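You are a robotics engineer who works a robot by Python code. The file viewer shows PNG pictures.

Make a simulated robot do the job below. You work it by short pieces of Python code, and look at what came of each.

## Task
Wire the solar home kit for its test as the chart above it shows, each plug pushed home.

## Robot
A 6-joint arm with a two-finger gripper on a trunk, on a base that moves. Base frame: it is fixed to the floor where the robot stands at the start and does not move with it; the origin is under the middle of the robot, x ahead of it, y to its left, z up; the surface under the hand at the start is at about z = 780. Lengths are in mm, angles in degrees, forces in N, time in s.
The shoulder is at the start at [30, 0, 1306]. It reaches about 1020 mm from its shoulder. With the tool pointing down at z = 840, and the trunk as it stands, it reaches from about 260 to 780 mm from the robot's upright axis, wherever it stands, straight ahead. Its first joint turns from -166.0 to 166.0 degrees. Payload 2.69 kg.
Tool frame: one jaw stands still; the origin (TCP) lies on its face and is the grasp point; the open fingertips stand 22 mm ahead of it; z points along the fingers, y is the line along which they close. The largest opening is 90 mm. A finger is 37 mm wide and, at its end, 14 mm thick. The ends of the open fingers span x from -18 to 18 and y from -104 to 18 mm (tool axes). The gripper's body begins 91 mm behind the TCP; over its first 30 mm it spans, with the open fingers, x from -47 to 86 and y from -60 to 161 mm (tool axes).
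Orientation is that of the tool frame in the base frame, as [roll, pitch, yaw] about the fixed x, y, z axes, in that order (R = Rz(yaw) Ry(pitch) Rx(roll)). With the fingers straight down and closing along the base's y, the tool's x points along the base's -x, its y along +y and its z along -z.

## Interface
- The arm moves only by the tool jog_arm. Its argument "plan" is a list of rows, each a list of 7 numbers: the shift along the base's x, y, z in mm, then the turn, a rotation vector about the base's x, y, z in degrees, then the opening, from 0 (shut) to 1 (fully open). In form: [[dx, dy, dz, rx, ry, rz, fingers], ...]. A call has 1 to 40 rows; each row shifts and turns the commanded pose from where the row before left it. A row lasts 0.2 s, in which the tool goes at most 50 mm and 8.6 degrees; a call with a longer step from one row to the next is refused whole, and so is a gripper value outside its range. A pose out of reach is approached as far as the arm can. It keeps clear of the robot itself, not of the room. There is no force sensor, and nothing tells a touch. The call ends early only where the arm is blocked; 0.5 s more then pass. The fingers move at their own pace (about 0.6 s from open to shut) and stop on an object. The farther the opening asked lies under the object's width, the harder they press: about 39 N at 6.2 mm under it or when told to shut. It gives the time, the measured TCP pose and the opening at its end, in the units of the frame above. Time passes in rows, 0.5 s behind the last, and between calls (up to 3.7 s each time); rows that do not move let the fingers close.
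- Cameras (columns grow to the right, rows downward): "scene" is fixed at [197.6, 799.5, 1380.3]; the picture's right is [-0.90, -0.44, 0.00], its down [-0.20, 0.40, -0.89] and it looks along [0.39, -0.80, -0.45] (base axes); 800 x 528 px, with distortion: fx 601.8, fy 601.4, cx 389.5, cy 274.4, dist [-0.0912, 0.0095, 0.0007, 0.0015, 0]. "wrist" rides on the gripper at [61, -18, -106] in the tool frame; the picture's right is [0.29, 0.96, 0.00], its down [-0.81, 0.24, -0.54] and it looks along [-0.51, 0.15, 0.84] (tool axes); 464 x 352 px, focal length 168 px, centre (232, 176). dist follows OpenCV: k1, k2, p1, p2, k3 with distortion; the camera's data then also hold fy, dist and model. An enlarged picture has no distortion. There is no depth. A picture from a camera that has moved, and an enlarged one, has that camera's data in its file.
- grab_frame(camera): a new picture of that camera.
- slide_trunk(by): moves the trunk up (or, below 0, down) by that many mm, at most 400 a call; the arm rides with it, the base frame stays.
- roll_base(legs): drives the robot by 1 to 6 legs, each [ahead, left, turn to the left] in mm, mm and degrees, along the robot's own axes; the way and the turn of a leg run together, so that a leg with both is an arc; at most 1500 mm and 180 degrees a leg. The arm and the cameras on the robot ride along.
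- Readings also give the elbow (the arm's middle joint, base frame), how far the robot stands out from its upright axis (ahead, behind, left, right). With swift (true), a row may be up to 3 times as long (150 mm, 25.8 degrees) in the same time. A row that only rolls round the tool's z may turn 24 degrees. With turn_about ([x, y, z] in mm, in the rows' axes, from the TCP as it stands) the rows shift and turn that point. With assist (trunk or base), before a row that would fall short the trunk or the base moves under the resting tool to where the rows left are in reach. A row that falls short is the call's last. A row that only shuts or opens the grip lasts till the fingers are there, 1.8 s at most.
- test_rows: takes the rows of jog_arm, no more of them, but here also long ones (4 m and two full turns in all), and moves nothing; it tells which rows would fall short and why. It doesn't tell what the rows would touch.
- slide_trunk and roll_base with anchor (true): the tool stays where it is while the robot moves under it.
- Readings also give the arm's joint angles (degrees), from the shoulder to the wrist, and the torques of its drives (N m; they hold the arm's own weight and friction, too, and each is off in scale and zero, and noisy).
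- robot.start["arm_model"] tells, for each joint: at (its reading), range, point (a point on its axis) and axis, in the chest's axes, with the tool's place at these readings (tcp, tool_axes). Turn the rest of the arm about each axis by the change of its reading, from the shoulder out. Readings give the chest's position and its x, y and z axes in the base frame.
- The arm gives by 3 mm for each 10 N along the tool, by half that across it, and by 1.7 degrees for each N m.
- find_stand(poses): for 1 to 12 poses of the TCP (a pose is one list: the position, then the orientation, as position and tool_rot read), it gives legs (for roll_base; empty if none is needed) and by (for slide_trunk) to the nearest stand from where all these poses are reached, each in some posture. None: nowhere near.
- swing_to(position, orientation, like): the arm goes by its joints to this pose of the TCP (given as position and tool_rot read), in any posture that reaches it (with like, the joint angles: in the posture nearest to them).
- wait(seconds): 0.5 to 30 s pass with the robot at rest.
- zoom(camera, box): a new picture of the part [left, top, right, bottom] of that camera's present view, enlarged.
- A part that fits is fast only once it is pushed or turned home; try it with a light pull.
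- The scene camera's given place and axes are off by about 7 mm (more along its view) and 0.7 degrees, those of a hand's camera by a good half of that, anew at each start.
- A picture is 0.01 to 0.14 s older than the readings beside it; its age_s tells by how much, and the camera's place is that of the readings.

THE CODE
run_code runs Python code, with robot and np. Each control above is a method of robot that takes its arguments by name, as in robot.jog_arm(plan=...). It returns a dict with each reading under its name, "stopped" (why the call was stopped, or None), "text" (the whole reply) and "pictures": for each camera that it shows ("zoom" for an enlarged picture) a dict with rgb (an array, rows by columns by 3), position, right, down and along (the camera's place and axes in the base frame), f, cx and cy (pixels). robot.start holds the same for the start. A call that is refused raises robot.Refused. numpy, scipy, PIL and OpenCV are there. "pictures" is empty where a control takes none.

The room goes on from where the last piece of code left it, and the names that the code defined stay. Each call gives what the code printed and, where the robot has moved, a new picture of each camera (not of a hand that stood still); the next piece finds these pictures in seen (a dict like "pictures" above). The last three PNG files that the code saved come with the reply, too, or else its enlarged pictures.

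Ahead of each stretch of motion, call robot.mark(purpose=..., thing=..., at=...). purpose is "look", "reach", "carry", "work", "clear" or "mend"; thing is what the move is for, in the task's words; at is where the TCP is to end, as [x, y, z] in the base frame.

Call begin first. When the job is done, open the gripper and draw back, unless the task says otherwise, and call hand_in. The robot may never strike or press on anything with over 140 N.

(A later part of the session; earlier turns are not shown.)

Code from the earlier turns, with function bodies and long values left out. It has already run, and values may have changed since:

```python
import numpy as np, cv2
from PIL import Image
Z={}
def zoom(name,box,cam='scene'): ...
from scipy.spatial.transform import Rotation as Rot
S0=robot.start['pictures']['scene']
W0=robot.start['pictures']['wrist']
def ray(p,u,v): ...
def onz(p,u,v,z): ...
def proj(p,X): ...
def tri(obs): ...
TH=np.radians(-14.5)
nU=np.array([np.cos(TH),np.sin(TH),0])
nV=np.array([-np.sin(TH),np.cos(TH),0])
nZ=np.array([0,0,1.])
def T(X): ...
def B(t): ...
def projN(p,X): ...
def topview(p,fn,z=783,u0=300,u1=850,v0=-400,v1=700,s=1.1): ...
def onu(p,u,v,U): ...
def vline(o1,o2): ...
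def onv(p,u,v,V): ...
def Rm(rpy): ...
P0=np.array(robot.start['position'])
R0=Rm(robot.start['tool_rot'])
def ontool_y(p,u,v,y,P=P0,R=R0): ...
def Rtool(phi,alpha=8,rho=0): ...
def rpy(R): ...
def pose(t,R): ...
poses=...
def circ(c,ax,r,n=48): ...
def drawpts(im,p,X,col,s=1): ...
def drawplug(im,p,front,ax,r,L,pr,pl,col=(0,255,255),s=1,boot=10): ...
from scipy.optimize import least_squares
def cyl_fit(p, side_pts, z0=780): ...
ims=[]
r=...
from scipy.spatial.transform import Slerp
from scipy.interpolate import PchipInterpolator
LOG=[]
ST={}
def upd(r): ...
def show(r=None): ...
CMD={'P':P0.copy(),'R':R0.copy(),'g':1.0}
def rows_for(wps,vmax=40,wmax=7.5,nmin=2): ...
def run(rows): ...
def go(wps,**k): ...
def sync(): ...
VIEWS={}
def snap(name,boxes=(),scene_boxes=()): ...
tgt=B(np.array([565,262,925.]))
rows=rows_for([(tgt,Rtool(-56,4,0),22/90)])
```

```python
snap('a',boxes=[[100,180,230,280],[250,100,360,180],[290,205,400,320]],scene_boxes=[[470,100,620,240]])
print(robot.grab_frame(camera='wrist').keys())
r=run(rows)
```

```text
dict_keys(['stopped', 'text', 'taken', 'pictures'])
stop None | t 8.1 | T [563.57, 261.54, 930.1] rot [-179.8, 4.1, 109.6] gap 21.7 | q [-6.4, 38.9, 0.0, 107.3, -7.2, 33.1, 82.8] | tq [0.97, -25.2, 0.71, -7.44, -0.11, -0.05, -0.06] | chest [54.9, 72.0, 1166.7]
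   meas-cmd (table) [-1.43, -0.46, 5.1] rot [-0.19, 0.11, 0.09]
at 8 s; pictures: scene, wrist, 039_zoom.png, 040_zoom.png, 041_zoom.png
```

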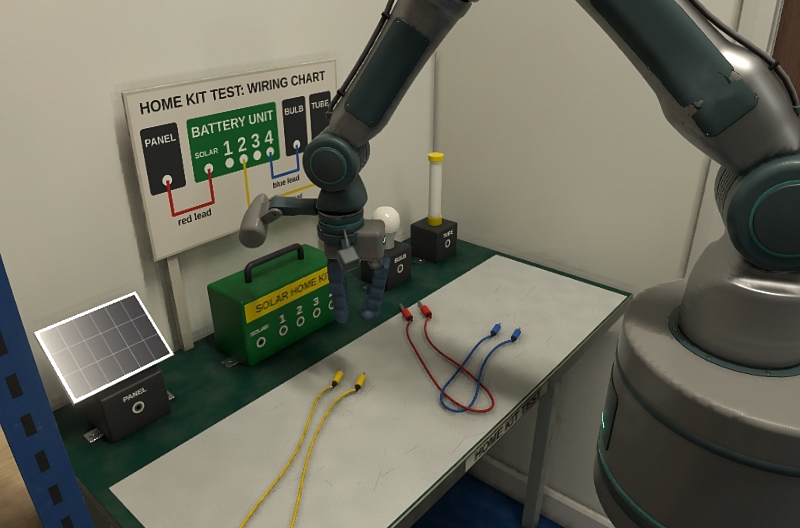

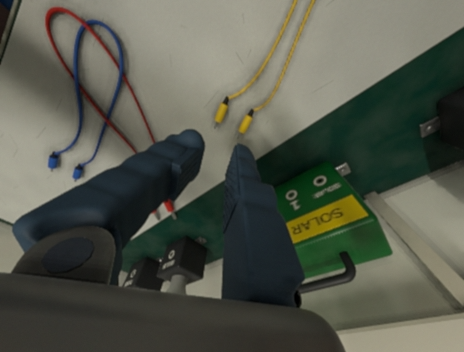

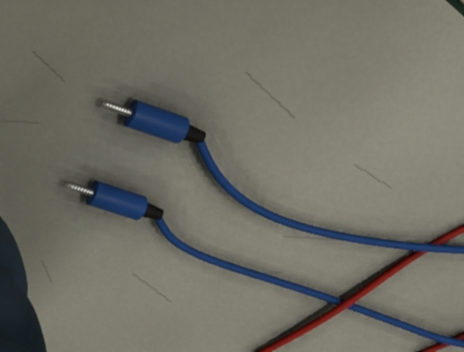

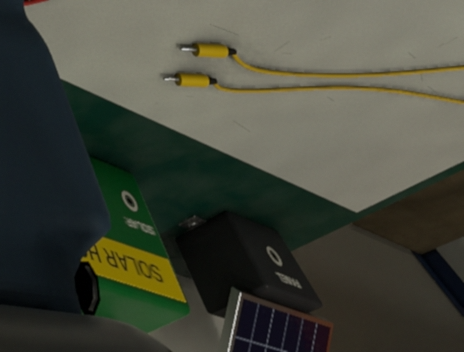

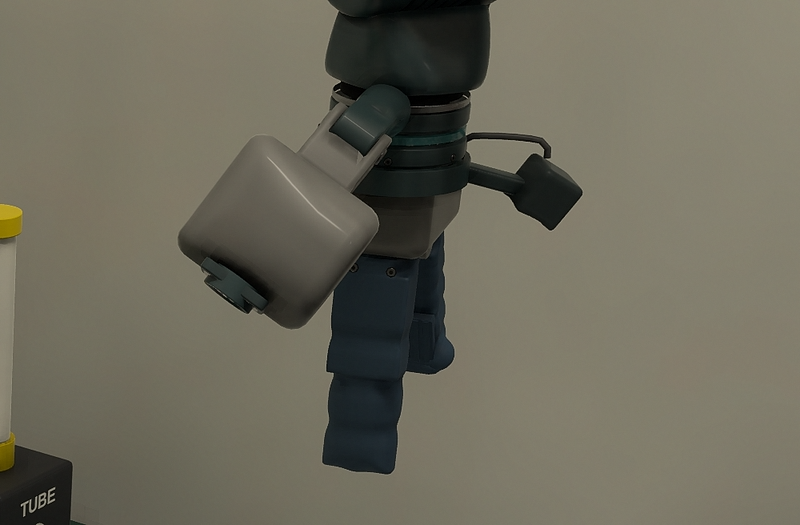

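```python
snap('b',boxes=[[195,85,275,145],[270,150,370,226],[30,130,110,190],[125,190,225,290]],scene_boxes=[[225,170,405,335],[315,270,400,330]])
def save(p,fn,s=2):
    Image.fromarray(p['rgb']).resize((p['rgb'].shape[1]*s,p['rgb'].shape[0]*s),Image.BICUBIC).save(fn)
def mosaic(ps,fn,s=1,cols=2):
    ims=[p['rgb'] if isinstance(p,dict) else p for p in ps]
    while len(ims)%cols: ims.append(np.zeros_like(ims[0]))
    im=np.vstack([np.hstack(ims[i:i+cols]) for i in range(0,len(ims),cols)])
    Image.fromarray(im).resize((int(im.shape[1]*s),int(im.shape[0]*s)),Image.BICUBIC).save(fn)
mosaic([VIEWS[f'b_{i}'] for i in range(4)],'m.png',1.5); save(Z['b_0'],'s0.png',1); save(Z['b_1'],'s1.png',1)
for k in ['w0','a','b','b_0']:
    p=VIEWS[k]; print(k,np.round(p['R'].T@(p['position']-p['P']),2).tolist(),[np.round(p['R'].T@p[a],4).tolist() for a in ('right','down','along')],p['f'],p['cx'],p['cy'])
```

```text
w0 [60.87, -18.72, -106.03] [[0.2894, 0.9572, 0.0021], [-0.8077, 0.2453, -0.5362], [-0.5137, 0.1535, 0.8441]] 167.9 232.0 176.0
a [60.53, -18.63, -105.43] [[0.2899, 0.9571, 0.0008], [-0.8092, 0.2455, -0.5338], [-0.5111, 0.1541, 0.8457]] 167.9 232.0 176.0
b [61.68, -16.45, -104.42] [[0.2871, 0.9579, 0.0004], [-0.8099, 0.2429, -0.534], [-0.5116, 0.1529, 0.8455]] 167.9 232.0 176.0
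b_0 [61.68, -16.45, -104.42] [[0.2871, 0.9579, 0.0004], [-0.8099, 0.2429, -0.534], [-0.5116, 0.1529, 0.8455]] 973.9 214.6 529.8
at 8 s; pictures: m.png, s0.png, s1.png
```

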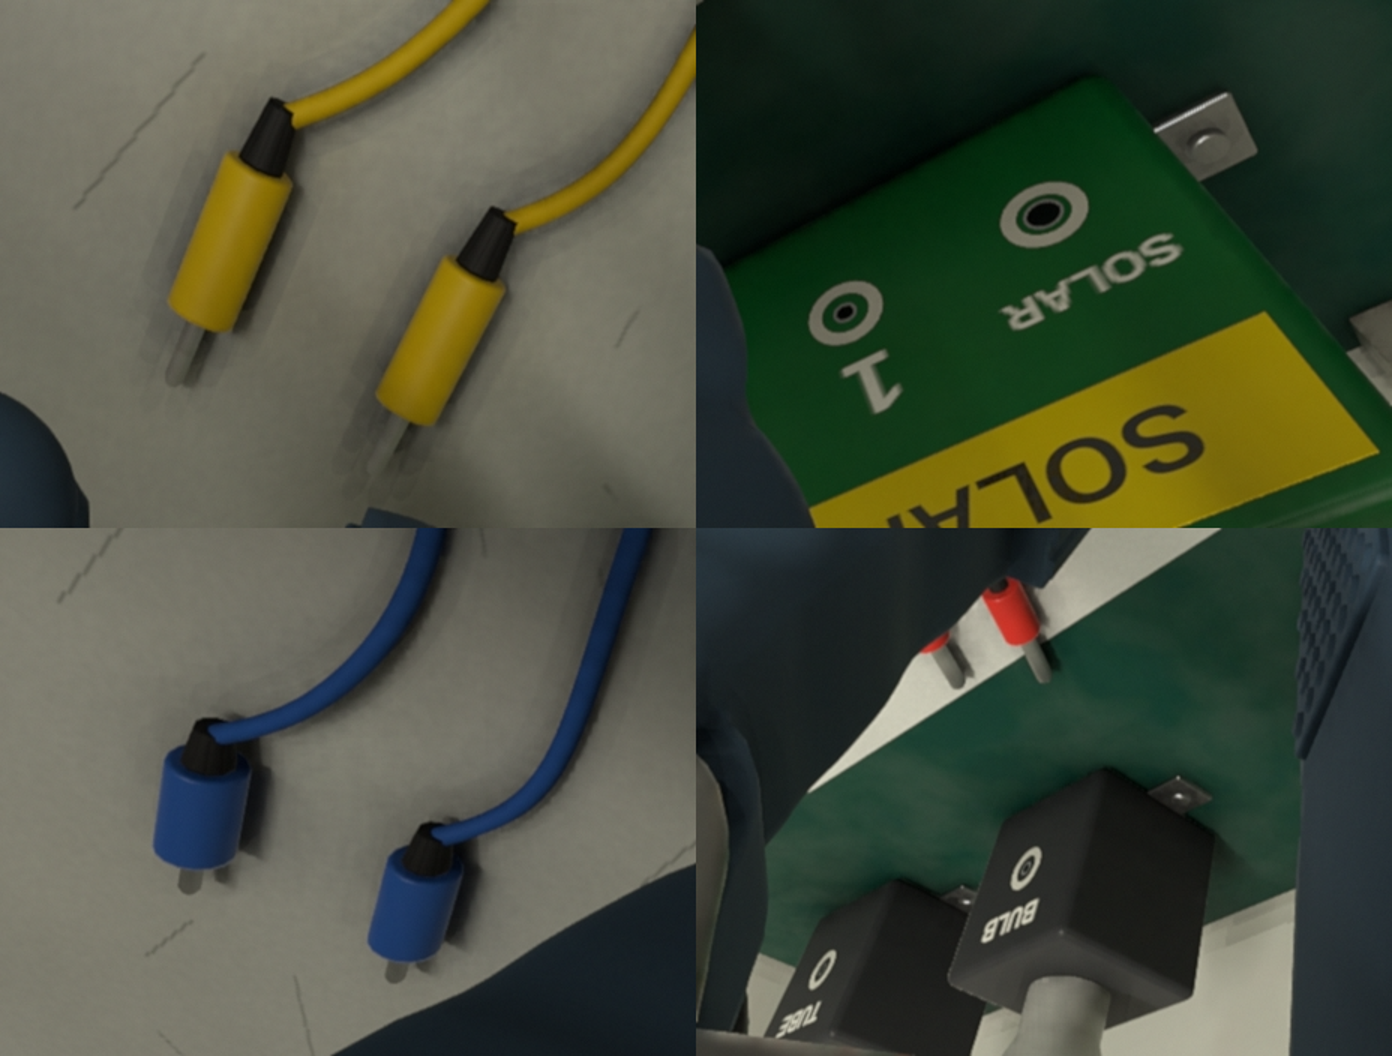

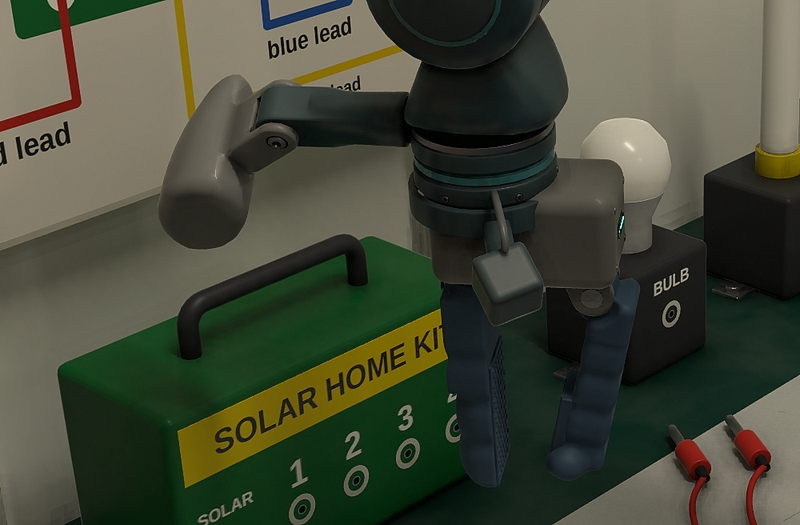

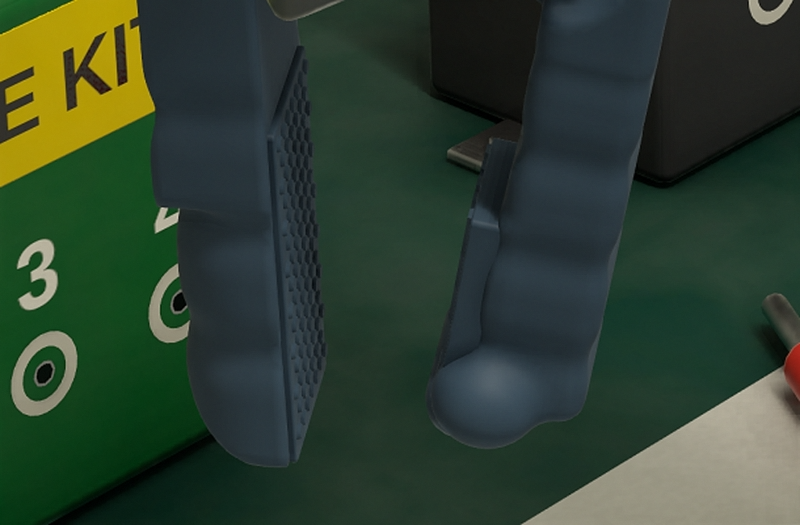

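```python
r=robot.grab_frame(camera='wrist'); print(r['text'],r['taken'])
p=r['pictures']['wrist']; print(p['position'],seen['wrist']['position'],VIEWS['b']['position'],ST['r']['pictures'].keys())
for c,q in ST['r']['pictures'].items(): print(c,q['position'],q['age_s'])
print(seen['wrist'].keys())
P,R=ST['P'],ST['R']
def ontool_x(p,u,v,x,P,R):
    o,d=ray(p,u,v); o=R.T@(o-P); d=R.T@d; return o+d*(x-o[0])/d[0]
print('view dir',R.T@ray(Z['b_1'],400,300)[1]*100)
for n,(u,v,x) in dict(fixtipN=(292,464,18),fixtipF=(325,365,-18),padtopN=(271,138,18),padtopF=(305,48,-18),fixout=(188,350,18),bulbL=(427,400,14),bulbB=(485,448,12),bulbC=(483,398,14),mback=(582,412,14),mpadtopN=(470,222,14),mpadtopF=(490,142,-14),mpadlow=(440,365,14)).items(): print(n,ontool_x(Z['b_1'],u,v,x,P,R))
for n,(u,v,x) in dict(boxB=(200,247,0),boxOut=(160,205,0),boxIn=(248,215,0),boxTop=(235,76,-25),hinge=(592,300,20),bodyR=(622,200,20)).items(): print(n,ontool_x(Z['b_0'],u,v,x,P,R))
```

```text
taken 
[ 572.8  171.7 1029.9] [ 572.8  171.7 1029.9] [ 572.8  171.7 1029.9] dict_keys([])
dict_keys(['position', 'right', 'down', 'along', 'f', 'cx', 'cy', 'age_s', 'rgb'])
view dir [-82.1  15.3  55. ]
fixtipN [18.  -3.8 23. ]
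fixtipF [-18.   -3.2  26.7]
padtopN [ 18.   -3.6 -43.6]
padtopF [-18.   -2.8 -39.8]
fixout [18.  13.2  0.2]
bulbL [ 14.  -27.4  10.7]
bulbB [ 12.  -36.9  21.6]
bulbC [ 14.  -37.2   9.7]
mback [ 14.  -54.4  11.5]
mpadtopN [ 14.  -36.1 -26.3]
mpadtopF [-14.  -35.4 -24.9]
mpadlow [ 14.  -29.9   3.3]
boxB [  0.  134.4 -91. ]
boxOut [   0.   150.6 -112.2]
boxIn [   0.   109.2 -108.9]
boxTop [ -25.   115.8 -167. ]
hinge [ 20.  -52.6 -83.7]
bodyR [  20.   -67.  -134.5]
at 8 s; pictures: none, as the robot has not moved
```

```python
from scipy import ndimage as ndi
SOCK={'P':np.array([720,541.7,817.]),'S':np.array([720,310.3,818.5]),'1':np.array([720,260.9,819]),'2':np.array([720,221,818.5]),'3':np.array([720,181,818.9]),'4':np.array([720,140,818.5]),'B':np.array([720,-63.4,820]),'T':np.array([720,-235.4,820.8])}
def rectface(p,c,half=24,s=6):
    g=np.arange(-half*s,half*s+1)/s; DV,DZ=np.meshgrid(-g,-g)
    X=B(c)+DV[...,None]*nV+DZ[...,None]*nZ; a,b=projN(p,X)
    return cv2.remap(p['rgb'],a.astype('f4'),b.astype('f4'),cv2.INTER_CUBIC,borderValue=0),g
def findring(p,c,half=26,s=6,ro=9.6,ri=6.6):
    c=np.array(c,float)
    for it in range(2):
        im,g=rectface(p,c,half,s); m=im.min(2).astype('f4')
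        k=np.arange(-12*s,12*s+1)/s; rr=np.hypot(*np.meshgrid(k,k))
        t=(np.clip((ro-rr)*3+.5,0,1)*np.clip((rr-ri)*3+.5,0,1)).astype('f4')
        mask=((rr<11.8)&(rr>5)).astype('f4')
        sc=cv2.matchTemplate(m,t,cv2.TM_CCOEFF_NORMED,mask=mask); sc[~np.isfinite(sc)]=0; sc[sc>1.001]=0
        j,i=np.unravel_index(sc.argmax(),sc.shape); best=sc[j,i]
        if 0<j<sc.shape[0]-1 and 0<i<sc.shape[1]-1:
            i=i+0.5*(sc[j,i-1]-sc[j,i+1])/(sc[j,i-1]-2*best+sc[j,i+1]); ii=int(round(i))
            j=j+0.5*(sc[j-1,ii]-sc[j+1,ii])/(sc[j-1,ii]-2*sc[j,ii]+sc[j+1,ii])
        c=c+np.array([0,-(i/s+12-half),-(j/s+12-half)]); half=15
    im,g=rectface(p,c,15,s)
    return proj(p,B(c)),c,float(best),im
tiles=[]; OBS=[]
for nm,p,ks in [('sockL',Z['sockL'],'S12'),('sockR',Z['sockR'],'234'),('panel',Z['panel'],'P'),('lamps',Z['lamps'],'BT'),('w2',VIEWS['w2'],'T'),('w3',VIEWS['w3'],'S1P'),('a_0',VIEWS['a_0'],'BT'),('a_2',VIEWS['a_2'],'SP'),('b_1',VIEWS['b_1'],'S1'),('b_3',VIEWS['b_3'],'BT')]:
    for k in ks:
        uv,c,sc,im=findring(p,SOCK[k],half=34 if 'P' in p else 20); print(nm,k,uv,c,round(sc,2)); im=im.copy(); cv2.putText(im,nm+k,(2,12),0,0.45,(255,255,0)); cv2.circle(im,(90,90),58,(255,0,0)); tiles.append(im); OBS.append((nm,p,k,uv,sc))
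mosaic(tiles,'m.png',1,7)
mosaic([VIEWS['a_0'],VIEWS['a_2'],VIEWS['a_1'],VIEWS['w3']],'m2.png',1.5)
```

```text
sockL S [219.1 401.3] [720.  310.4 818.3] 0.92
sockL 1 [434.3 287.6] [720.  260.  818.5] 0.92
sockL 2 [596.9 201.6] [720.  219.7 818.7] 0.92
sockR 2 [172.5 423. ] [720.  219.8 818.7] 0.92
sockR 3 [363.1 322.2] [720.  179.4 818.9] 0.92
sockR 4 [544.6 226.1] [720.  139.  819.1] 0.92
panel P [454.9 269.9] [720.  541.7 817.1] 0.89
lamps B [335.4 359.4] [720.  -62.9 820.2] 0.91
lamps T [583.8 227.8] [ 720.  -235.2  821.1] 0.91
w2 T [146.2 102.8] [ 720.  -230.9  822.3] 0.8
w3 S [119.9 117.6] [720.  292.8 821.3] 0.62
w3 1 [ 99.9 108.7] [720.  244.9 821.3] 0.65
w3 P [220.3 161.8] [720.  566.7 820.5] 0.28
a_0 B [366.2 173.6] [720.  -60.5 818.4] 0.84
a_0 T [114.8  77.9] [ 720.  -227.3  819.4] 0.85
a_2 S [129.2 200.5] [720.  298.1 816.3] 0.75
a_2 P [273.8 255.6] [720.  517.9 815.1] 0.71
b_1 S [231.  142.3] [720.  310.2 818.7] 0.85
b_1 1 [ 98.9 207.9] [720.  261.2 818.5] 0.86
b_3 B [219.6 226.4] [720.  -57.1 816.8] 0.84
b_3 T [ 83.8 293.9] [ 720.  -229.6  816. ] 0.79
at 8 s; pictures: m.png, m2.png
```

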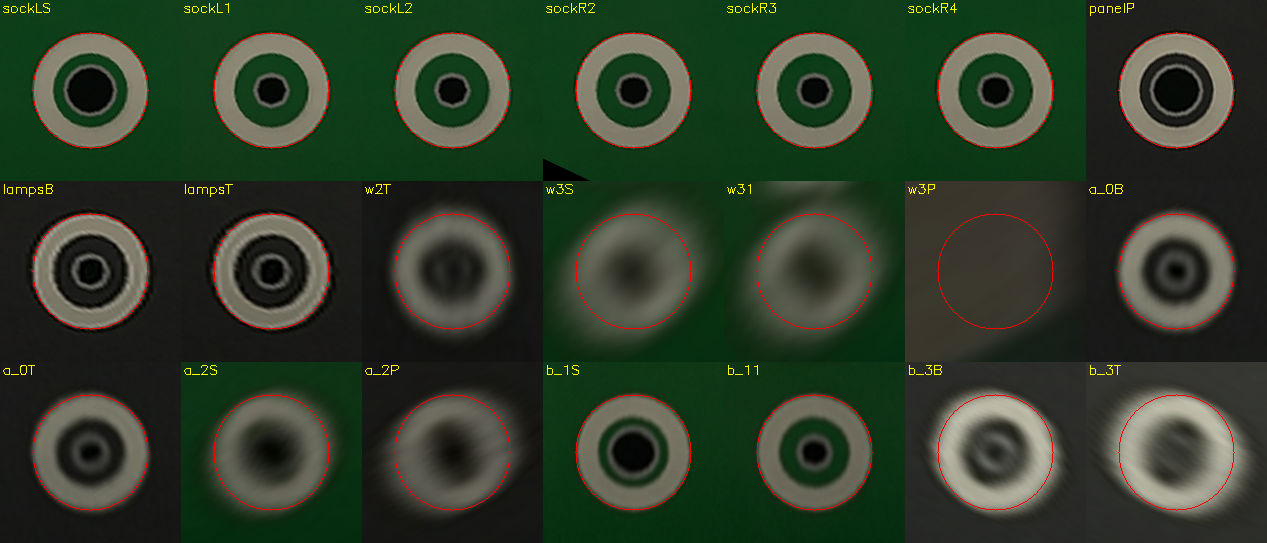

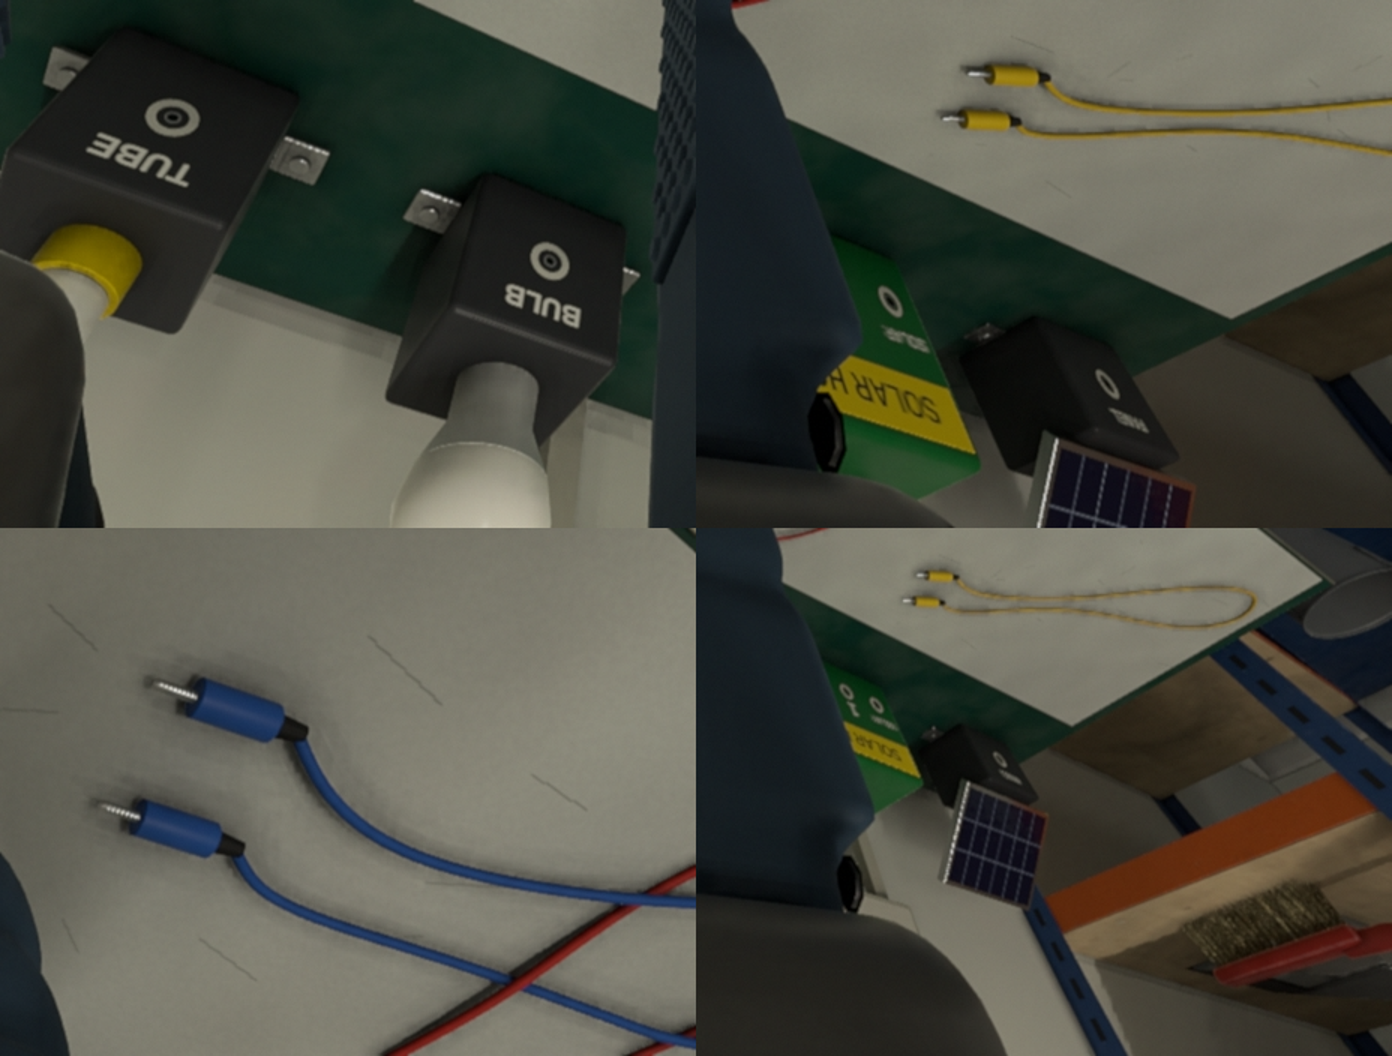

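```python
OBS=[o for o in OBS if o[4]>0.5]
OB=[]  # (view id, picture, point name, uv, sigma px)
def vid(nm): return {'w1':'w0','w2':'w0','w3':'w0'}.get(nm,nm.split('_')[0])
for nm,p,k,uv,sc in OBS: OB.append((vid(nm) if 'P' in p else 'scene',p,'s'+k,np.array(uv),0.5))
def add(view,p,pts,s=1.0,off=(0,0),sig=1.2):
    for k,(u,v) in pts.items(): OB.append((view,p,k,np.array([(u-off[0]+.5)/s-.5,(v-off[1]+.5)/s-.5]),sig))
add('scene',Z['blue'],dict(mA2=(499,133),mB1=(610,172),mB2=(683,131),mC1=(527,520),mC2=(652,433),mD1=(6,139),mD2=(84,125),mE1=(423,34),mE2=(452,58)),sig=2)
add('a',VIEWS['a_1'],dict(mA2=(58,712),mB1=(96,650),mB2=(48,603),mC1=(440,704),mC2=(369,635),mD1=(256,980),mD2=(199,938),mE1=(78,950),mE2=(63,920)),1.5,(0,528))
add('scene',Z['yel'],dict(mF1=(579,363),mF2=(703,254),mG1=(81,262),mG2=(100,234)),sig=2)
add('b',VIEWS['b_0'],dict(mF1=(204,53),mF2=(76,208),mG1=(637,311),mG2=(616,348)),1.5)
add('b',VIEWS['b_2'],dict(mC2=(59,602),mB1=(191,921),mB2=(146,955),mA2=(295,977)),1.5,(0,528),sig=1.5)
zoom('cornerL',[90,470,140,505]); zoom('cornerR',[470,240,520,275]); zoom('cornerF',[600,280,650,315])
add('a',VIEWS['a_2'],dict(mBL=(1229,318)),1.5,(696,0)); add('w0',VIEWS['w3'],dict(mBL=(1073,725)),1.5,(696,528))
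mosaic([Z['cornerL'],Z['cornerR']],'m.png',0.8)
CAMP=np.array([61,-18.5,-105.8]); 
CAMR=np.array([[0.2880,0.9576,0.0005],[-0.8090,0.2436,-0.5349],[-0.5124,0.1536,0.8449]]).T
CAMR=Rot.from_matrix(CAMR).as_matrix()
def camR(p): return Rot.from_matrix(np.stack([p['right'],p['down'],p['along']],1)).as_matrix()
def toolpose(p):
    R=camR(p)@CAMR.T; return p['position']-R@CAMP,R
def corr(p,dt,dr):
    R=camR(p); q=dict(p); q['position']=p['position']+R@dt; R2=R@Rot.from_rotvec(np.radians(dr)).as_matrix()
    q['right'],q['down'],q['along']=R2.T; return q
CAL={}
def BA(verbose=True,sp=0.4,sr=0.08):
    names=sorted({o[2] for o in OB}); views=sorted({o[0] for o in OB}-{'scene'})
    X0=[]
    for n in names:
        if n in CAL.get('X',{}): X0.append(CAL['X'][n]); continue
        ob=[o for o in OB if o[2]==n][0]
        X0.append(SOCK[n[1:]] if n[0]=='s' else T(onz(ob[1],*ob[3],780 if n[0]=='m' else 787)))
    x0=np.r_[np.zeros(12),780,720,0,819,np.zeros(6*len(views)),np.ravel(X0)]; nv=16+6*len(views)
    pre=[(o[0],camR(o[1]),np.array(o[1]['position']),o[1],names.index(o[2]),o[3],o[4]) for o in OB]
    def res(x,det=False):
        X=x[nv:].reshape(-1,3); out=[]
        d={'scene':x[:6]}; d.update({v:x[6:12]+x[16+6*i:22+6*i] for i,v in enumerate(views)})
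        dR={k:Rot.from_rotvec(np.radians(v[3:])).as_matrix() for k,v in d.items()}
        for v,R,C,p,i,uv,sg in pre:
            c=(R@dR[v]).T@(B(X[i])-C-R@d[v][:3]); out.append((np.array([p['cx']+p['f']*c[0]/c[2],p['cy']+p['f']*c[1]/c[2]])-uv)/sg)
        if det: return out
        out=list(np.ravel(out))
        out+=list(x[:3]/7)+list(x[3:6]/0.6)+list(x[6:9]/3)+list(x[9:12]/0.35)
        for i in range(len(views)): out+=list(x[16+6*i:19+6*i]/sp)+list(x[19+6*i:22+6*i]/sr)
        for n,Xi in zip(names,X):
            if n[0]=='m': out.append((Xi[2]-x[12])/0.1)
            if n[0]=='s': out+=[(Xi[2]-x[15])/0.1,(Xi[0]-x[13]-x[14]*(Xi[1]-200)/1000)/(0.1 if n[1] in 'S1234' else 0.6)]
        return np.array(out)
    s=least_squares(res,x0,loss='soft_l1',f_scale=2.0,x_scale='jac'); x=s.x
    cov=np.linalg.inv(s.jac.T@s.jac); sd=np.sqrt(np.diag(cov))
    CAL.update(scene=x[:6],wrist=x[6:12],zmat=x[12],X={n:x[nv+3*i:nv+3*i+3] for i,n in enumerate(names)},views={v:x[16+6*i:22+6*i] for i,v in enumerate(views)},k=x[14],sd={n:sd[nv+3*i:nv+3*i+3] for i,n in enumerate(names)})
    if verbose:
        f=lambda a:np.round(a,2).tolist()
        print('cost',s.cost,'n',len(OB)); print('scene',f(x[:6]),f(sd[:6])); print('wrist',f(x[6:12]),f(sd[6:12])); print('zmat,u,k,zs',f(x[12:16]),f(sd[12:16]))
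        for v in views: print(' ',v,f(CAL['views'][v]))
        for n in names:
            if n[0]=='s': print(' ',n,f(CAL['X'][n]),f(CAL['sd'][n]))
        print('big',[(o[0],o[2],f(r)) for o,r in zip(OB,res(x,True)) if np.abs(r).max()>2])
def C(p,view=None):
    if 'P' in p or p['f']<200 or np.linalg.norm(p['position']-S0['position'])>1:
        d=CAL['wrist']+(CAL['views'].get(view,0) if view else 0)
    else: d=CAL['scene']
    return corr(p,d[:3],d[3:])
BA()
```

```text
cost 962.2067622210149 n 52
scene [-2.68, -2.08, 5.35, -0.4, -0.19, 0.21] [4.14, 3.36, 5.09, 0.09, 0.19, 0.13]
wrist [-0.05, -3.77, -2.61, -0.31, 0.62, 0.03] [1.65, 2.56, 2.73, 0.09, 0.13, 0.18]
zmat,u,k,zs [775.91, 723.29, 2.84, 814.57] [3.6, 1.16, 3.79, 3.6]
  a [-0.18, 0.02, -0.14, -0.11, 0.02, 0.03]
  b [0.03, -0.1, 0.06, 0.1, -0.03, -0.04]
  w0 [0.15, 0.02, 0.04, -0.01, 0.04, 0.01]
  s1 [723.48, 265.08, 814.59] [1.33, 1.33, 3.6]
  s2 [723.36, 225.04, 814.56] [1.22, 1.19, 3.6]
  s3 [723.23, 185.01, 814.56] [1.12, 1.07, 3.6]
  s4 [723.12, 144.94, 814.55] [1.04, 0.96, 3.6]
  sB [722.69, -55.53, 814.55] [0.87, 0.8, 3.6]
  sP [724.35, 545.28, 814.58] [2.24, 2.43, 3.6]
  sS [723.62, 315.16, 814.6] [1.48, 1.51, 3.6]
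  sT [722.23, -225.9, 814.56] [1.18, 1.15, 3.6]
big [('scene', 'mD1', [-1.11, 17.78]), ('scene', 'mD2', [-1.11, 45.93]), ('scene', 'mE1', [-1.58, 52.84]), ('scene', 'mE2', [-1.65, 34.46]), ('a', 'mD1', [-77.06, -13.88]), ('a', 'mD2', [-24.03, -10.02]), ('a', 'mE1', [-3.09, -106.66]), ('a', 'mE2', [-2.89, -98.68])]
at 8 s; pictures: m.png
```

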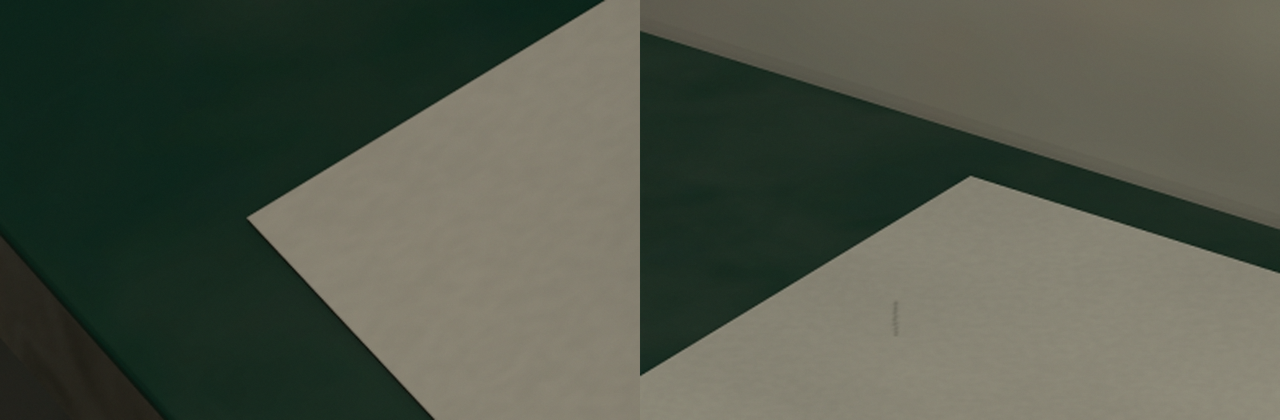

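```python
OB[:]=[o for o in OB if o[2][:2] not in ('mD','mE')]
add('scene',Z['cornerL'],dict(mBL=(247*1.25,217.5*1.25)),sig=1.5)
BA()
snap('b',boxes=[[195,85,275,145],[270,150,370,226],[30,130,110,190],[125,190,225,290],[165,120,265,196],[190,170,290,246]],scene_boxes=[[225,170,405,335],[315,270,400,330],[325,285,390,328]])
mosaic([VIEWS['b_4'],VIEWS['b_5']],'m.png',1.6); save(Z['b_2'],'s.png',1)
```

```text
cost 8.628661730285796 n 45
scene [-2.16, -0.79, 4.66, -0.29, -0.22, 0.38] [4.13, 3.21, 4.97, 0.08, 0.19, 0.12]
wrist [0.2, -3.23, -2.48, -0.38, 0.61, 0.13] [1.65, 2.47, 2.67, 0.09, 0.12, 0.18]
zmat,u,k,zs [775.32, 724.07, 4.73, 815.52] [3.48, 1.14, 3.76, 3.46]
  a [-0.15, 0.13, -0.27, -0.09, -0.02, 0.0]
  b [0.03, -0.15, 0.16, 0.04, 0.01, 0.01]
  w0 [0.12, -0.03, 0.06, 0.02, 0.03, -0.0]
  s1 [724.39, 264.77, 815.53] [1.32, 1.29, 3.46]
  s2 [724.18, 224.76, 815.51] [1.21, 1.16, 3.46]
  s3 [723.99, 184.73, 815.51] [1.1, 1.04, 3.46]
  s4 [723.8, 144.66, 815.51] [1.01, 0.93, 3.46]
  sB [722.96, -55.59, 815.52] [0.83, 0.78, 3.46]
  sP [725.68, 545.18, 815.53] [2.23, 2.36, 3.46]
  sS [724.63, 314.85, 815.53] [1.46, 1.47, 3.46]
  sT [722.17, -225.7, 815.53] [1.14, 1.12, 3.46]
big []
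at 8 s; pictures: m.png, s.png
```

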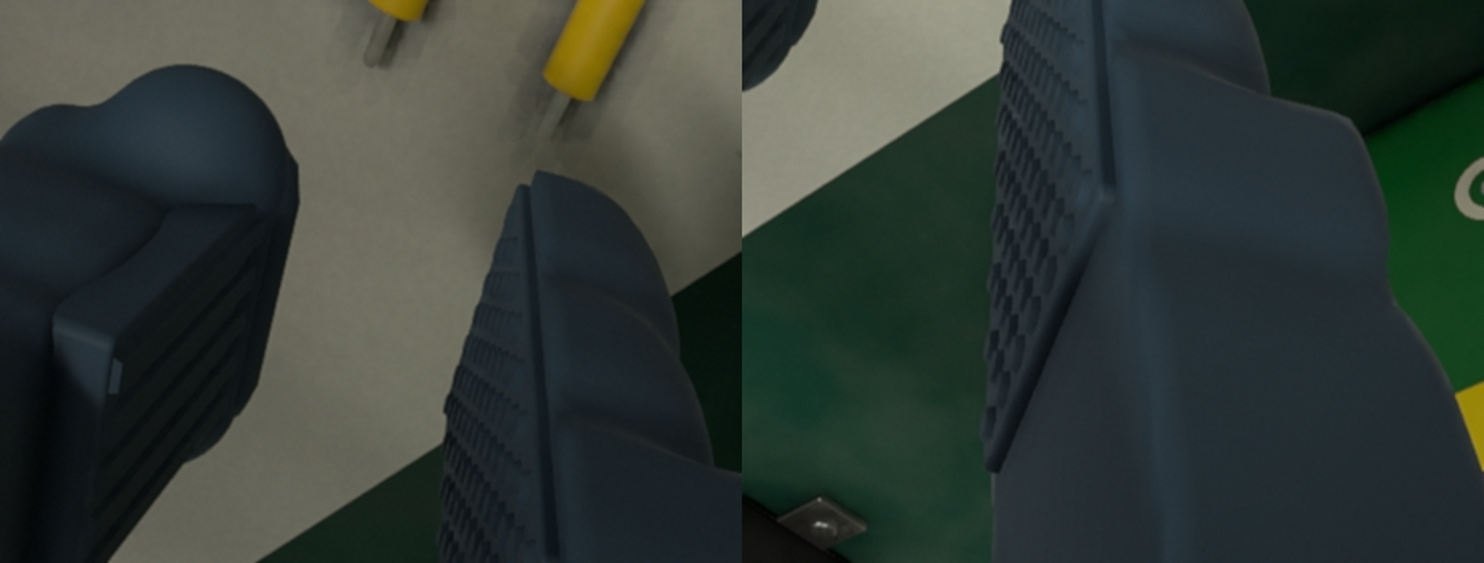

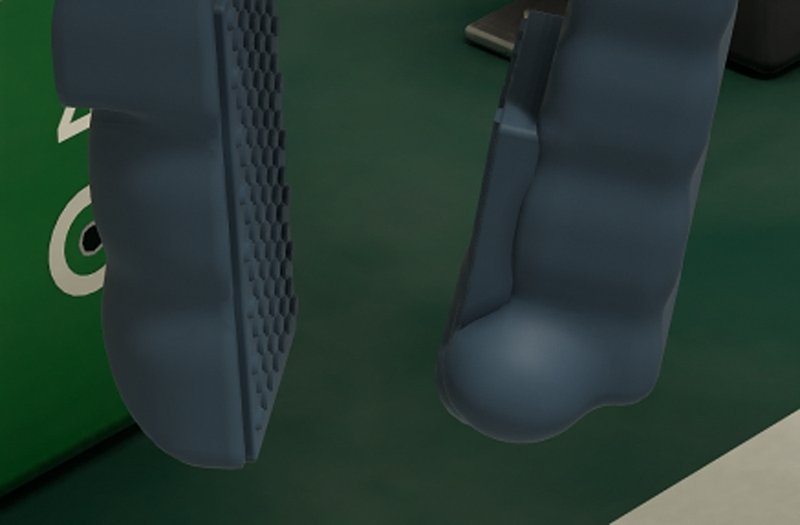

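```python
def px(u,v,s=1.6,off=(0,0)): return ((u-off[0]+.5)/s-.5,(v-off[1]+.5)/s-.5)
Pb,Rb=toolpose(VIEWS['b']); print(T(Pb),T(ST['P']))
def tt(w,wp,s,sp):
    X,r=tri([(C(VIEWS[w],'b'),*wp),(C(Z[s]),*sp)]); return np.round(Rb.T@(X-Pb),2).tolist(),np.round(r,2).tolist()
print('pad near bottom',tt('b_4',px(523,186),'b_2',(252,460)))
print('tip corner',tt('b_4',px(539,171),'b_2',(244,467)))
print('pad far bottom',tt('b_4',px(447,410),'b_2',(296,325)))
print('pad near top',tt('b_5',px(1108,188,off=(742,0)),'b_1',(272,138)))
print('pad far top',tt('b_5',px(992,470,off=(742,0)),'b_1',(304,47)))
print('mov pad near top',tt('b_4',px(112,345),'b_2',(499,124)))
print('mov pad near bottom',tt('b_4',px(256,208),'b_2',(458,330)))
print('mov tip edge',tt('b_4',px(297,165),'b_2',(441,402)))
print('bulb',tt('b_4',px(190,165),'b_2',(520,372)))
for n,w,s in [('YA tip',px(375,468,1.5),(345,100)),('YA boot',px(504,211,1.5),(252,283)),('YB tip',px(174,379,1.5),(576,134)),('YB boot',px(281,102,1.5),(493,321))]:
    X,r=tri([(C(VIEWS['b_0'],'b'),*w),(C(Z['yel']),*s)]); print(n,T(X),np.round(r,2))
```

```text
[564.8 263.2 928.6] [563.6 261.5 930.1]
pad near bottom ([14.28, 0.53, 26.92], [0.1, 0.1])
tip corner ([16.71, 1.34, 26.3], [0.17, 0.17])
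pad far bottom ([-18.33, 0.7, 28.79], [0.1, 0.1])
pad near top ([14.03, 0.65, -39.12], [0.01, 0.01])
pad far top ([-19.37, 1.36, -36.94], [0.14, 0.14])
mov pad near top ([12.97, -32.68, -24.13], [0.3, 0.3])
mov pad near bottom ([12.49, -26.36, 6.78], [0.38, 0.38])
mov tip edge ([13.63, -23.92, 16.98], [0.33, 0.33])
bulb ([12.48, -33.89, 12.58], [0.42, 0.42])
YA tip [598.  248.  780.9] [0.2 0.2]
YA boot [575.5 291.7 781. ] [0.1 0.1]
YB tip [562.8 230.9 781.2] [0.2 0.2]
YB boot [540.4 274.1 780.7] [0.2 0.2]
at 8 s; pictures: none, as the robot has not moved
```

```python
for k,w,wp,s,sp in [('fNB','b_4',px(523,186),'b_2',(252,460)),('fFB','b_4',px(447,410),'b_2',(296,325)),('fNT','b_5',px(1108,188,off=(742,0)),'b_1',(272,138)),('fFT','b_5',px(992,470,off=(742,0)),'b_1',(304,47))]:
    OB.append(('b',VIEWS[w],k,np.array(wp),1.5)); OB.append(('scene',Z[s],k,np.array(sp,float),2.0))
    CAL['X'][k]=T(tri([(C(VIEWS[w],'b'),*wp),(C(Z[s]),*sp)])[0])
import inspect
def BA(verbose=True,sp=0.3,sr=0.06):
    names=sorted({o[2] for o in OB}); views=sorted({o[0] for o in OB}-{'scene'})
    X0=[]
    for n in names:
        if n in CAL.get('X',{}): X0.append(CAL['X'][n]); continue
        ob=[o for o in OB if o[2]==n][0]
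        X0.append(SOCK[n[1:]] if n[0]=='s' else T(onz(C(ob[1]),*ob[3],780 if n[0]=='m' else 787)))
    x0=np.r_[CAL['scene'],CAL['wrist'],780,723,0,820,np.zeros(6*len(views)),np.ravel(X0)]; nv=16+6*len(views)
    pre=[(o[0],camR(o[1]),np.array(o[1]['position']),o[1],names.index(o[2]),o[3],o[4]) for o in OB]
    def res(x,det=False):
        X=x[nv:].reshape(-1,3); out=[]
        d={'scene':x[:6]}; d.update({v:x[6:12]+x[16+6*i:22+6*i] for i,v in enumerate(views)})
        dR={k:Rot.from_rotvec(np.radians(v[3:])).as_matrix() for k,v in d.items()}
        for v,R,Cc,p,i,uv,sg in pre:
            c=(R@dR[v]).T@(B(X[i])-Cc-R@d[v][:3]); out.append((np.array([p['cx']+p['f']*c[0]/c[2],p['cy']+p['f']*c[1]/c[2]])-uv)/sg)
        if det: return out
        out=list(np.ravel(out))
        out+=list(x[:3]/7)+list(x[3:6]/0.6)+list(x[6:9]/3)+list(x[9:12]/0.35)
        for i in range(len(views)): out+=list(x[16+6*i:19+6*i]/sp)+list(x[19+6*i:22+6*i]/sr)
        F={}
        for n,Xi in zip(names,X):
            if n[0]=='m': out.append((Xi[2]-x[12])/0.1)
            if n[0]=='s': out+=[(Xi[2]-x[15])/0.1,(Xi[0]-x[13]-x[14]*(Xi[1]-200)/1000)/(0.1 if n[1] in 'S1234' else 0.4)]
            if n[0]=='f': F[n]=Rb.T@(B(Xi)-Pb)
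        out+=[((F['fNB'][2]+F['fFB'][2])/2-22)/0.7,np.mean([f[0] for f in F.values()])/0.8,(np.mean([f[1] for f in F.values()])-0.5)/0.6]
        CAL['F']=F
        return np.array(out)
    s=least_squares(res,x0,loss='soft_l1',f_scale=2.0,x_scale='jac'); x=s.x; res(x)
    cov=np.linalg.inv(s.jac.T@s.jac); sd=np.sqrt(np.diag(cov))
    CAL.update(scene=x[:6],wrist=x[6:12],zmat=x[12],X={n:x[nv+3*i:nv+3*i+3] for i,n in enumerate(names)},views={v:x[16+6*i:22+6*i] for i,v in enumerate(views)},k=x[14],sd={n:sd[nv+3*i:nv+3*i+3] for i,n in enumerate(names)})
    if verbose:
        f=lambda a:np.round(a,2).tolist()
        print('cost',round(s.cost,1),'n',len(OB)); print('scene',f(x[:6]),f(sd[:6])); print('wrist',f(x[6:12]),f(sd[6:12])); print('zmat,u,k,zs',f(x[12:16]),f(sd[12:16]))
        for v in views[-8:]: print(' ',v,f(CAL['views'][v]))
        for n in names:
            if n[0]=='s': print(' ',n,f(CAL['X'][n]),f(CAL['sd'][n]))
        print({k:f(v) for k,v in CAL['F'].items()})
        print('big',[(o[0],o[2],f(r)) for o,r in zip(OB,res(x,True)) if np.abs(r).max()>2])
BA()
Pa,Ra=toolpose(VIEWS['a'])
sil=[(Z['a_0'],Pa,Ra,[(178,243),(186,226),(250,140),(262,135),(275,138),(372,205),(380,222),(374,240),(305,322),(292,329),(280,326),(255,312),(246,314),(225,302),(206,285),(204,270),(184,256)]),
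     (Z['b_0'],Pb,Rb,[(160,205),(165,175),(190,122),(215,85),(235,75),(250,85),(256,120),(255,180),(246,220),(230,242),(205,249),(178,242),(164,225)]),
     (Z['grip'],P0,R0,[(220,240),(226,226),(280,153),(294,145),(306,148),(390,203),(398,217),(393,232),(333,305),(320,312),(308,308),(290,299),(280,299),(260,291),(245,275),(241,260),(226,252)])]
g=np.stack(np.meshgrid(np.arange(-70,50,2.),np.arange(90,180,2.),np.arange(-190,-80,2.),indexing='ij'),-1).reshape(-1,3); ok=np.ones(len(g),bool)
for p,P_,R_,poly in sil:
    m=np.zeros(p['rgb'].shape[:2],np.uint8); cv2.fillPoly(m,[np.array(poly,np.int32)],1); m=cv2.dilate(m,np.ones((5,5),np.uint8))
    a,b=projN(C(p),P_+g@R_.T); ok&=m[np.clip(b.round().astype(int),0,m.shape[0]-1),np.clip(a.round().astype(int),0,m.shape[1]-1)]>0
BOX=g[ok]; print(BOX.min(0),BOX.max(0))
for zz in range(-170,-84,8):
    s=BOX[BOX[:,2]==zz]
    if len(s): print(zz,s.min(0)[:2],s.max(0)[:2])
BOX=BOX[(BOX[:,1]<=162)&(BOX[:,2]<=-90)]
for n,w,s in [('YA tip',px(375,468,1.5),(345,100)),('YA boot',px(504,211,1.5),(252,283)),('YB tip',px(174,379,1.5),(576,134)),('YB boot',px(281,102,1.5),(493,321))]:
    X,r=tri([(C(VIEWS['b_0'],'b'),*w),(C(Z['yel']),*s)]); print(n,T(X),np.round(r,2))
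print('bat top',onu(C(S0),241,305,724),onu(C(S0),340,257,724),'handle',onu(C(S0),250,262,771),onu(C(S0),298,244,771))
def clear_bat(t,R):
    X=B(np.array(t,float))+BOX@R.T; U=X@nU; V=X@nV; Zz=X[:,2]
    d1=np.linalg.norm(np.stack([np.maximum(724-U,0),np.maximum(np.maximum(V-345,115-V),0),np.maximum(Zz-905,0)],1),axis=1).min()
    d2=np.linalg.norm(np.stack([U-771,np.maximum(np.maximum(V-290,170-V),0),np.maximum(Zz-934,0)],1),axis=1).min()-6
    d3=np.linalg.norm(np.stack([U-762,V+56,Zz-920],1),axis=1).min()-31
    return np.round([d1,d2,d3],1)
for phi in (-62.5,-57,-52,-47):
    for al,rho in [(0,3),(0,6),(3,5),(0,10)]:
        R=Rtool(phi,al,rho); t=np.array([584,272,786.3])+T(R@np.array([3,8,-16])); print(phi,al,rho,clear_bat(t,R))
```

```text
cost 12.3 n 53
scene [-1.86, -5.33, -1.34, -0.3, -0.23, 0.36] [2.12, 1.4, 3.58, 0.07, 0.11, 0.08]
wrist [0.46, -1.43, -7.7, -0.42, 0.63, 0.11] [0.74, 0.84, 1.37, 0.07, 0.07, 0.11]
zmat,u,k,zs [780.12, 723.62, 4.22, 820.44] [0.9, 0.6, 2.23, 0.91]
  a [-0.06, 0.17, -0.19, -0.08, -0.01, -0.0]
  b [-0.02, -0.16, 0.12, 0.05, -0.0, 0.01]
  w0 [0.08, -0.03, 0.02, 0.01, 0.03, -0.0]
  s1 [723.91, 265.91, 820.45] [0.67, 0.8, 0.91]
  s2 [723.72, 225.79, 820.43] [0.63, 0.72, 0.91]
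  s3 [723.55, 185.65, 820.43] [0.59, 0.64, 0.92]
  s4 [723.38, 145.47, 820.43] [0.56, 0.58, 0.92]
  sB [722.63, -55.34, 820.44] [0.62, 0.55, 0.92]
  sP [725.08, 547.07, 820.45] [1.16, 1.55, 0.92]
  sS [724.12, 316.12, 820.45] [0.74, 0.92, 0.91]
  sT [721.87, -225.87, 820.46] [0.86, 0.8, 0.92]
{'fFB': [-16.87, 0.5, 23.09], 'fFT': [-16.16, 0.83, -43.94], 'fNB': [15.58, 0.35, 21.38], 'fNT': [15.68, 0.36, -45.04]}
big []
[ -64.  100. -170.] [ 26. 164. -92.]
-170 [-30. 118.] [-26. 122.]
-162 [-42. 108.] [ -8. 132.]
-154 [-46. 106.] [ 10. 140.]
-146 [-52. 102.] [ 22. 146.]
-138 [-56. 102.] [ 24. 152.]
-130 [-62. 104.] [ 20. 158.]
-122 [-62. 106.] [ 16. 160.]
-114 [-52. 110.] [ 10. 164.]
-106 [-48. 116.] [  6. 164.]
-98 [-36. 122.] [  0. 152.]
YA tip [597.2 249.1 785.8] [0.1 0.1]
YA boot [574.6 292.9 785.9] [0.1 0.1]
YB tip [561.9 231.9 786.1] [0.2 0.2]
YB boot [539.4 275.1 785.6] [0.1 0.1]
bat top [724.  345.6 906.8] [724.  118.4 909.9] handle [771.  285.5 947.1] [771.  177.3 943.2]
-62.5 0 3 [  3.5  20.1 303.7]
-62.5 0 6 [ 13.   27.9 301.3]
-62.5 3 5 [ 11.4  31.5 309.1]
-62.5 0 10 [ 25.1  39.9 298.3]
-57 0 3 [  5.6  30.6 317.1]
-57 0 6 [ 15.   36.2 314. ]
-57 3 5 [ 14.6  41.5 321.8]
-57 0 10 [ 27.4  45.4 310. ]
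-52 0 3 [  8.6  40.8 329.4]
-52 0 6 [ 17.8  44.9 325.6]
-52 3 5 [ 18.4  50.6 333.3]
-52 0 10 [ 29.8  52.6 320.7]
-47 0 3 [ 13.2  50.8 341.5]
-47 0 6 [ 21.6  53.7 337.2]
-47 3 5 [ 23.4  60.1 344.7]
-47 0 10 [ 33.2  59.6 331.5]
at 8 s; pictures: none, as the robot has not moved
```

```python
def cmask(im,col):
    r,g,b=[im[...,i].astype(float) for i in range(3)]
    if col=='y': m=((np.minimum(r,g*1.3)-b)/(r+g+b+20))/0.30
    if col=='r': m=((r-np.maximum(g,b))/(r+g+b+20))/0.36
    if col=='b': m=((b-r)/(r+g+b+20))/0.30
    return m
def unproj_along(p,u,v,A,ax):
    o,d=ray(p,u,v); n=np.cross(np.cross(ax,d),d); return ((o-A)@n)/(ax@n)
p=C(VIEWS['b_0'],'b'); im=cv2.resize(p['rgb'],None,fx=3,fy=3,interpolation=cv2.INTER_CUBIC)
for tip,bk in [((597.2,249.1,785.9),(574.6,292.9,785.9)),((561.9,231.9,785.9),(539.4,275.1,785.9))]:
    a,b=B(np.array(tip)),B(np.array(bk)); ax=(a-b)/np.linalg.norm(a-b)
    drawplug(im,p,a-ax*12.5,ax,6.0,27,1.6,14,s=3,boot=10)
Image.fromarray(im[150:1000,250:1150]).save('o.png')
```

```text
at 8 s; pictures: o.png
```

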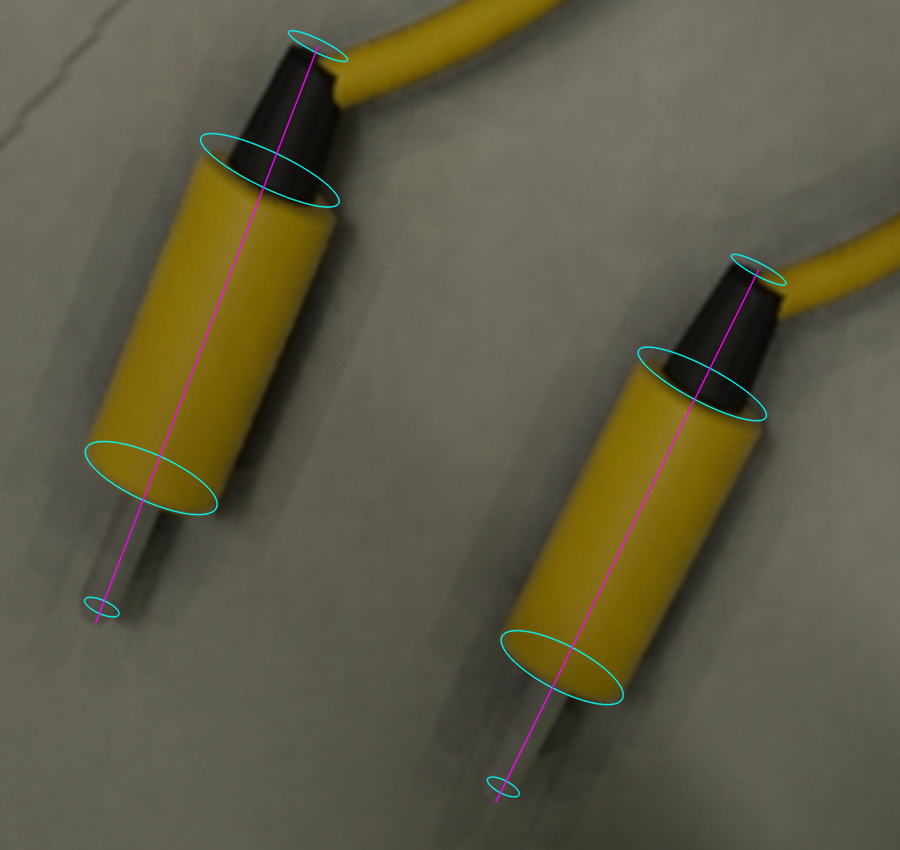

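```python
print(T(Pa))
def rest():
    p=robot.grab_frame(camera='wrist')['pictures']['wrist']; P,R=toolpose(p); ST['Pr'],ST['Rr']=P,R
    print('   rest',np.round(T(P),2).tolist(),'rest-cmd',np.round(T(P-CMD['P']),2).tolist(),'rot',np.round(T(np.degrees(Rot.from_matrix(R@CMD['R'].T).as_rotvec())),2).tolist())
    return P,R
def rebase():
    P,R=rest(); CMD['P']=P.copy(); CMD['R']=R.copy()
def grasp_pose(front,phi,al,rho,r,side=2.0,xf=-21,tipgap=0.4,gap=19):
    """front: table coords of the body's front centre; returns TCP (base), R"""
    R=Rtool(phi,al,rho); a=np.radians(phi); pd=B(np.array([np.cos(a),np.sin(a),0])); lf=np.cross(nZ,pd)
    dn=-R[2]
    low=max(max(dn@np.array([x,2,22]) for x in(-17,17)), max(dn@np.array([x,-(gap+12.5),8.5+(gap-22)*0.15]) for x in (-7,7))+11.5)
    z=CAL['zmat']+tipgap+low
    P=B(np.array([front[0],front[1],CAL['zmat']+r])); 
    zt=(z-P[2]+R[2,0]*xf+R[2,1]*(-r-side))/(-R[2,2])
    return P-R@np.array([xf,-r-side,zt]),R,zt
a=np.array([597.2,249.1,785.9]); b=np.array([574.6,292.9,785.9]); ax=(a-b)/np.linalg.norm(a-b); front=a-12.5*ax
Pg,Rg,zt=grasp_pose(front,-59,0,5,6,side=1.6); print(T(Pg),zt,clear_bat(T(Pg),Rg))
rebase()
go([(Pg+np.array([0,0,22]),Rg,19/90)]); rest()
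snap('c',boxes=[[175,95,275,171],[255,150,375,241]],scene_boxes=[[300,335,400,401],[230,230,400,400]])
mosaic([VIEWS['c_0'],VIEWS['c_1']],'m.png',1.6); save(Z['c_0'],'s0.png',1); save(Z['c_1'],'s1.png',1)
```

```text
[ 462.9 -135.2  983.9]
[585.9 281.4 802.8] 16.063516099775363 [ 11.8  33.8 314. ]
   rest [564.81, 263.19, 928.59] rest-cmd [-0.19, 1.19, 3.59] rot [-0.15, 0.15, 0.03]
stop None | t 9.5 | T [585.61, 280.56, 822.3] rot [174.9, 0.0, 106.6] gap 19.3 | q [-5.3, 51.9, 0.0, 103.6, 2.9, 19.4, 75.8] | tq [0.95, -29.11, 0.44, -5.33, -0.19, -0.3, 0.02] | chest [55.7, 71.3, 1164.9]
   meas-cmd (table) [-0.34, -0.83, -2.48] rot [0.05, -0.09, 0.1]
   rest [586.66, 280.32, 821.63] rest-cmd [0.72, -1.07, -3.16] rot [0.03, -0.13, 0.2]
at 10 s; pictures: scene, wrist, m.png, s0.png, s1.png
```

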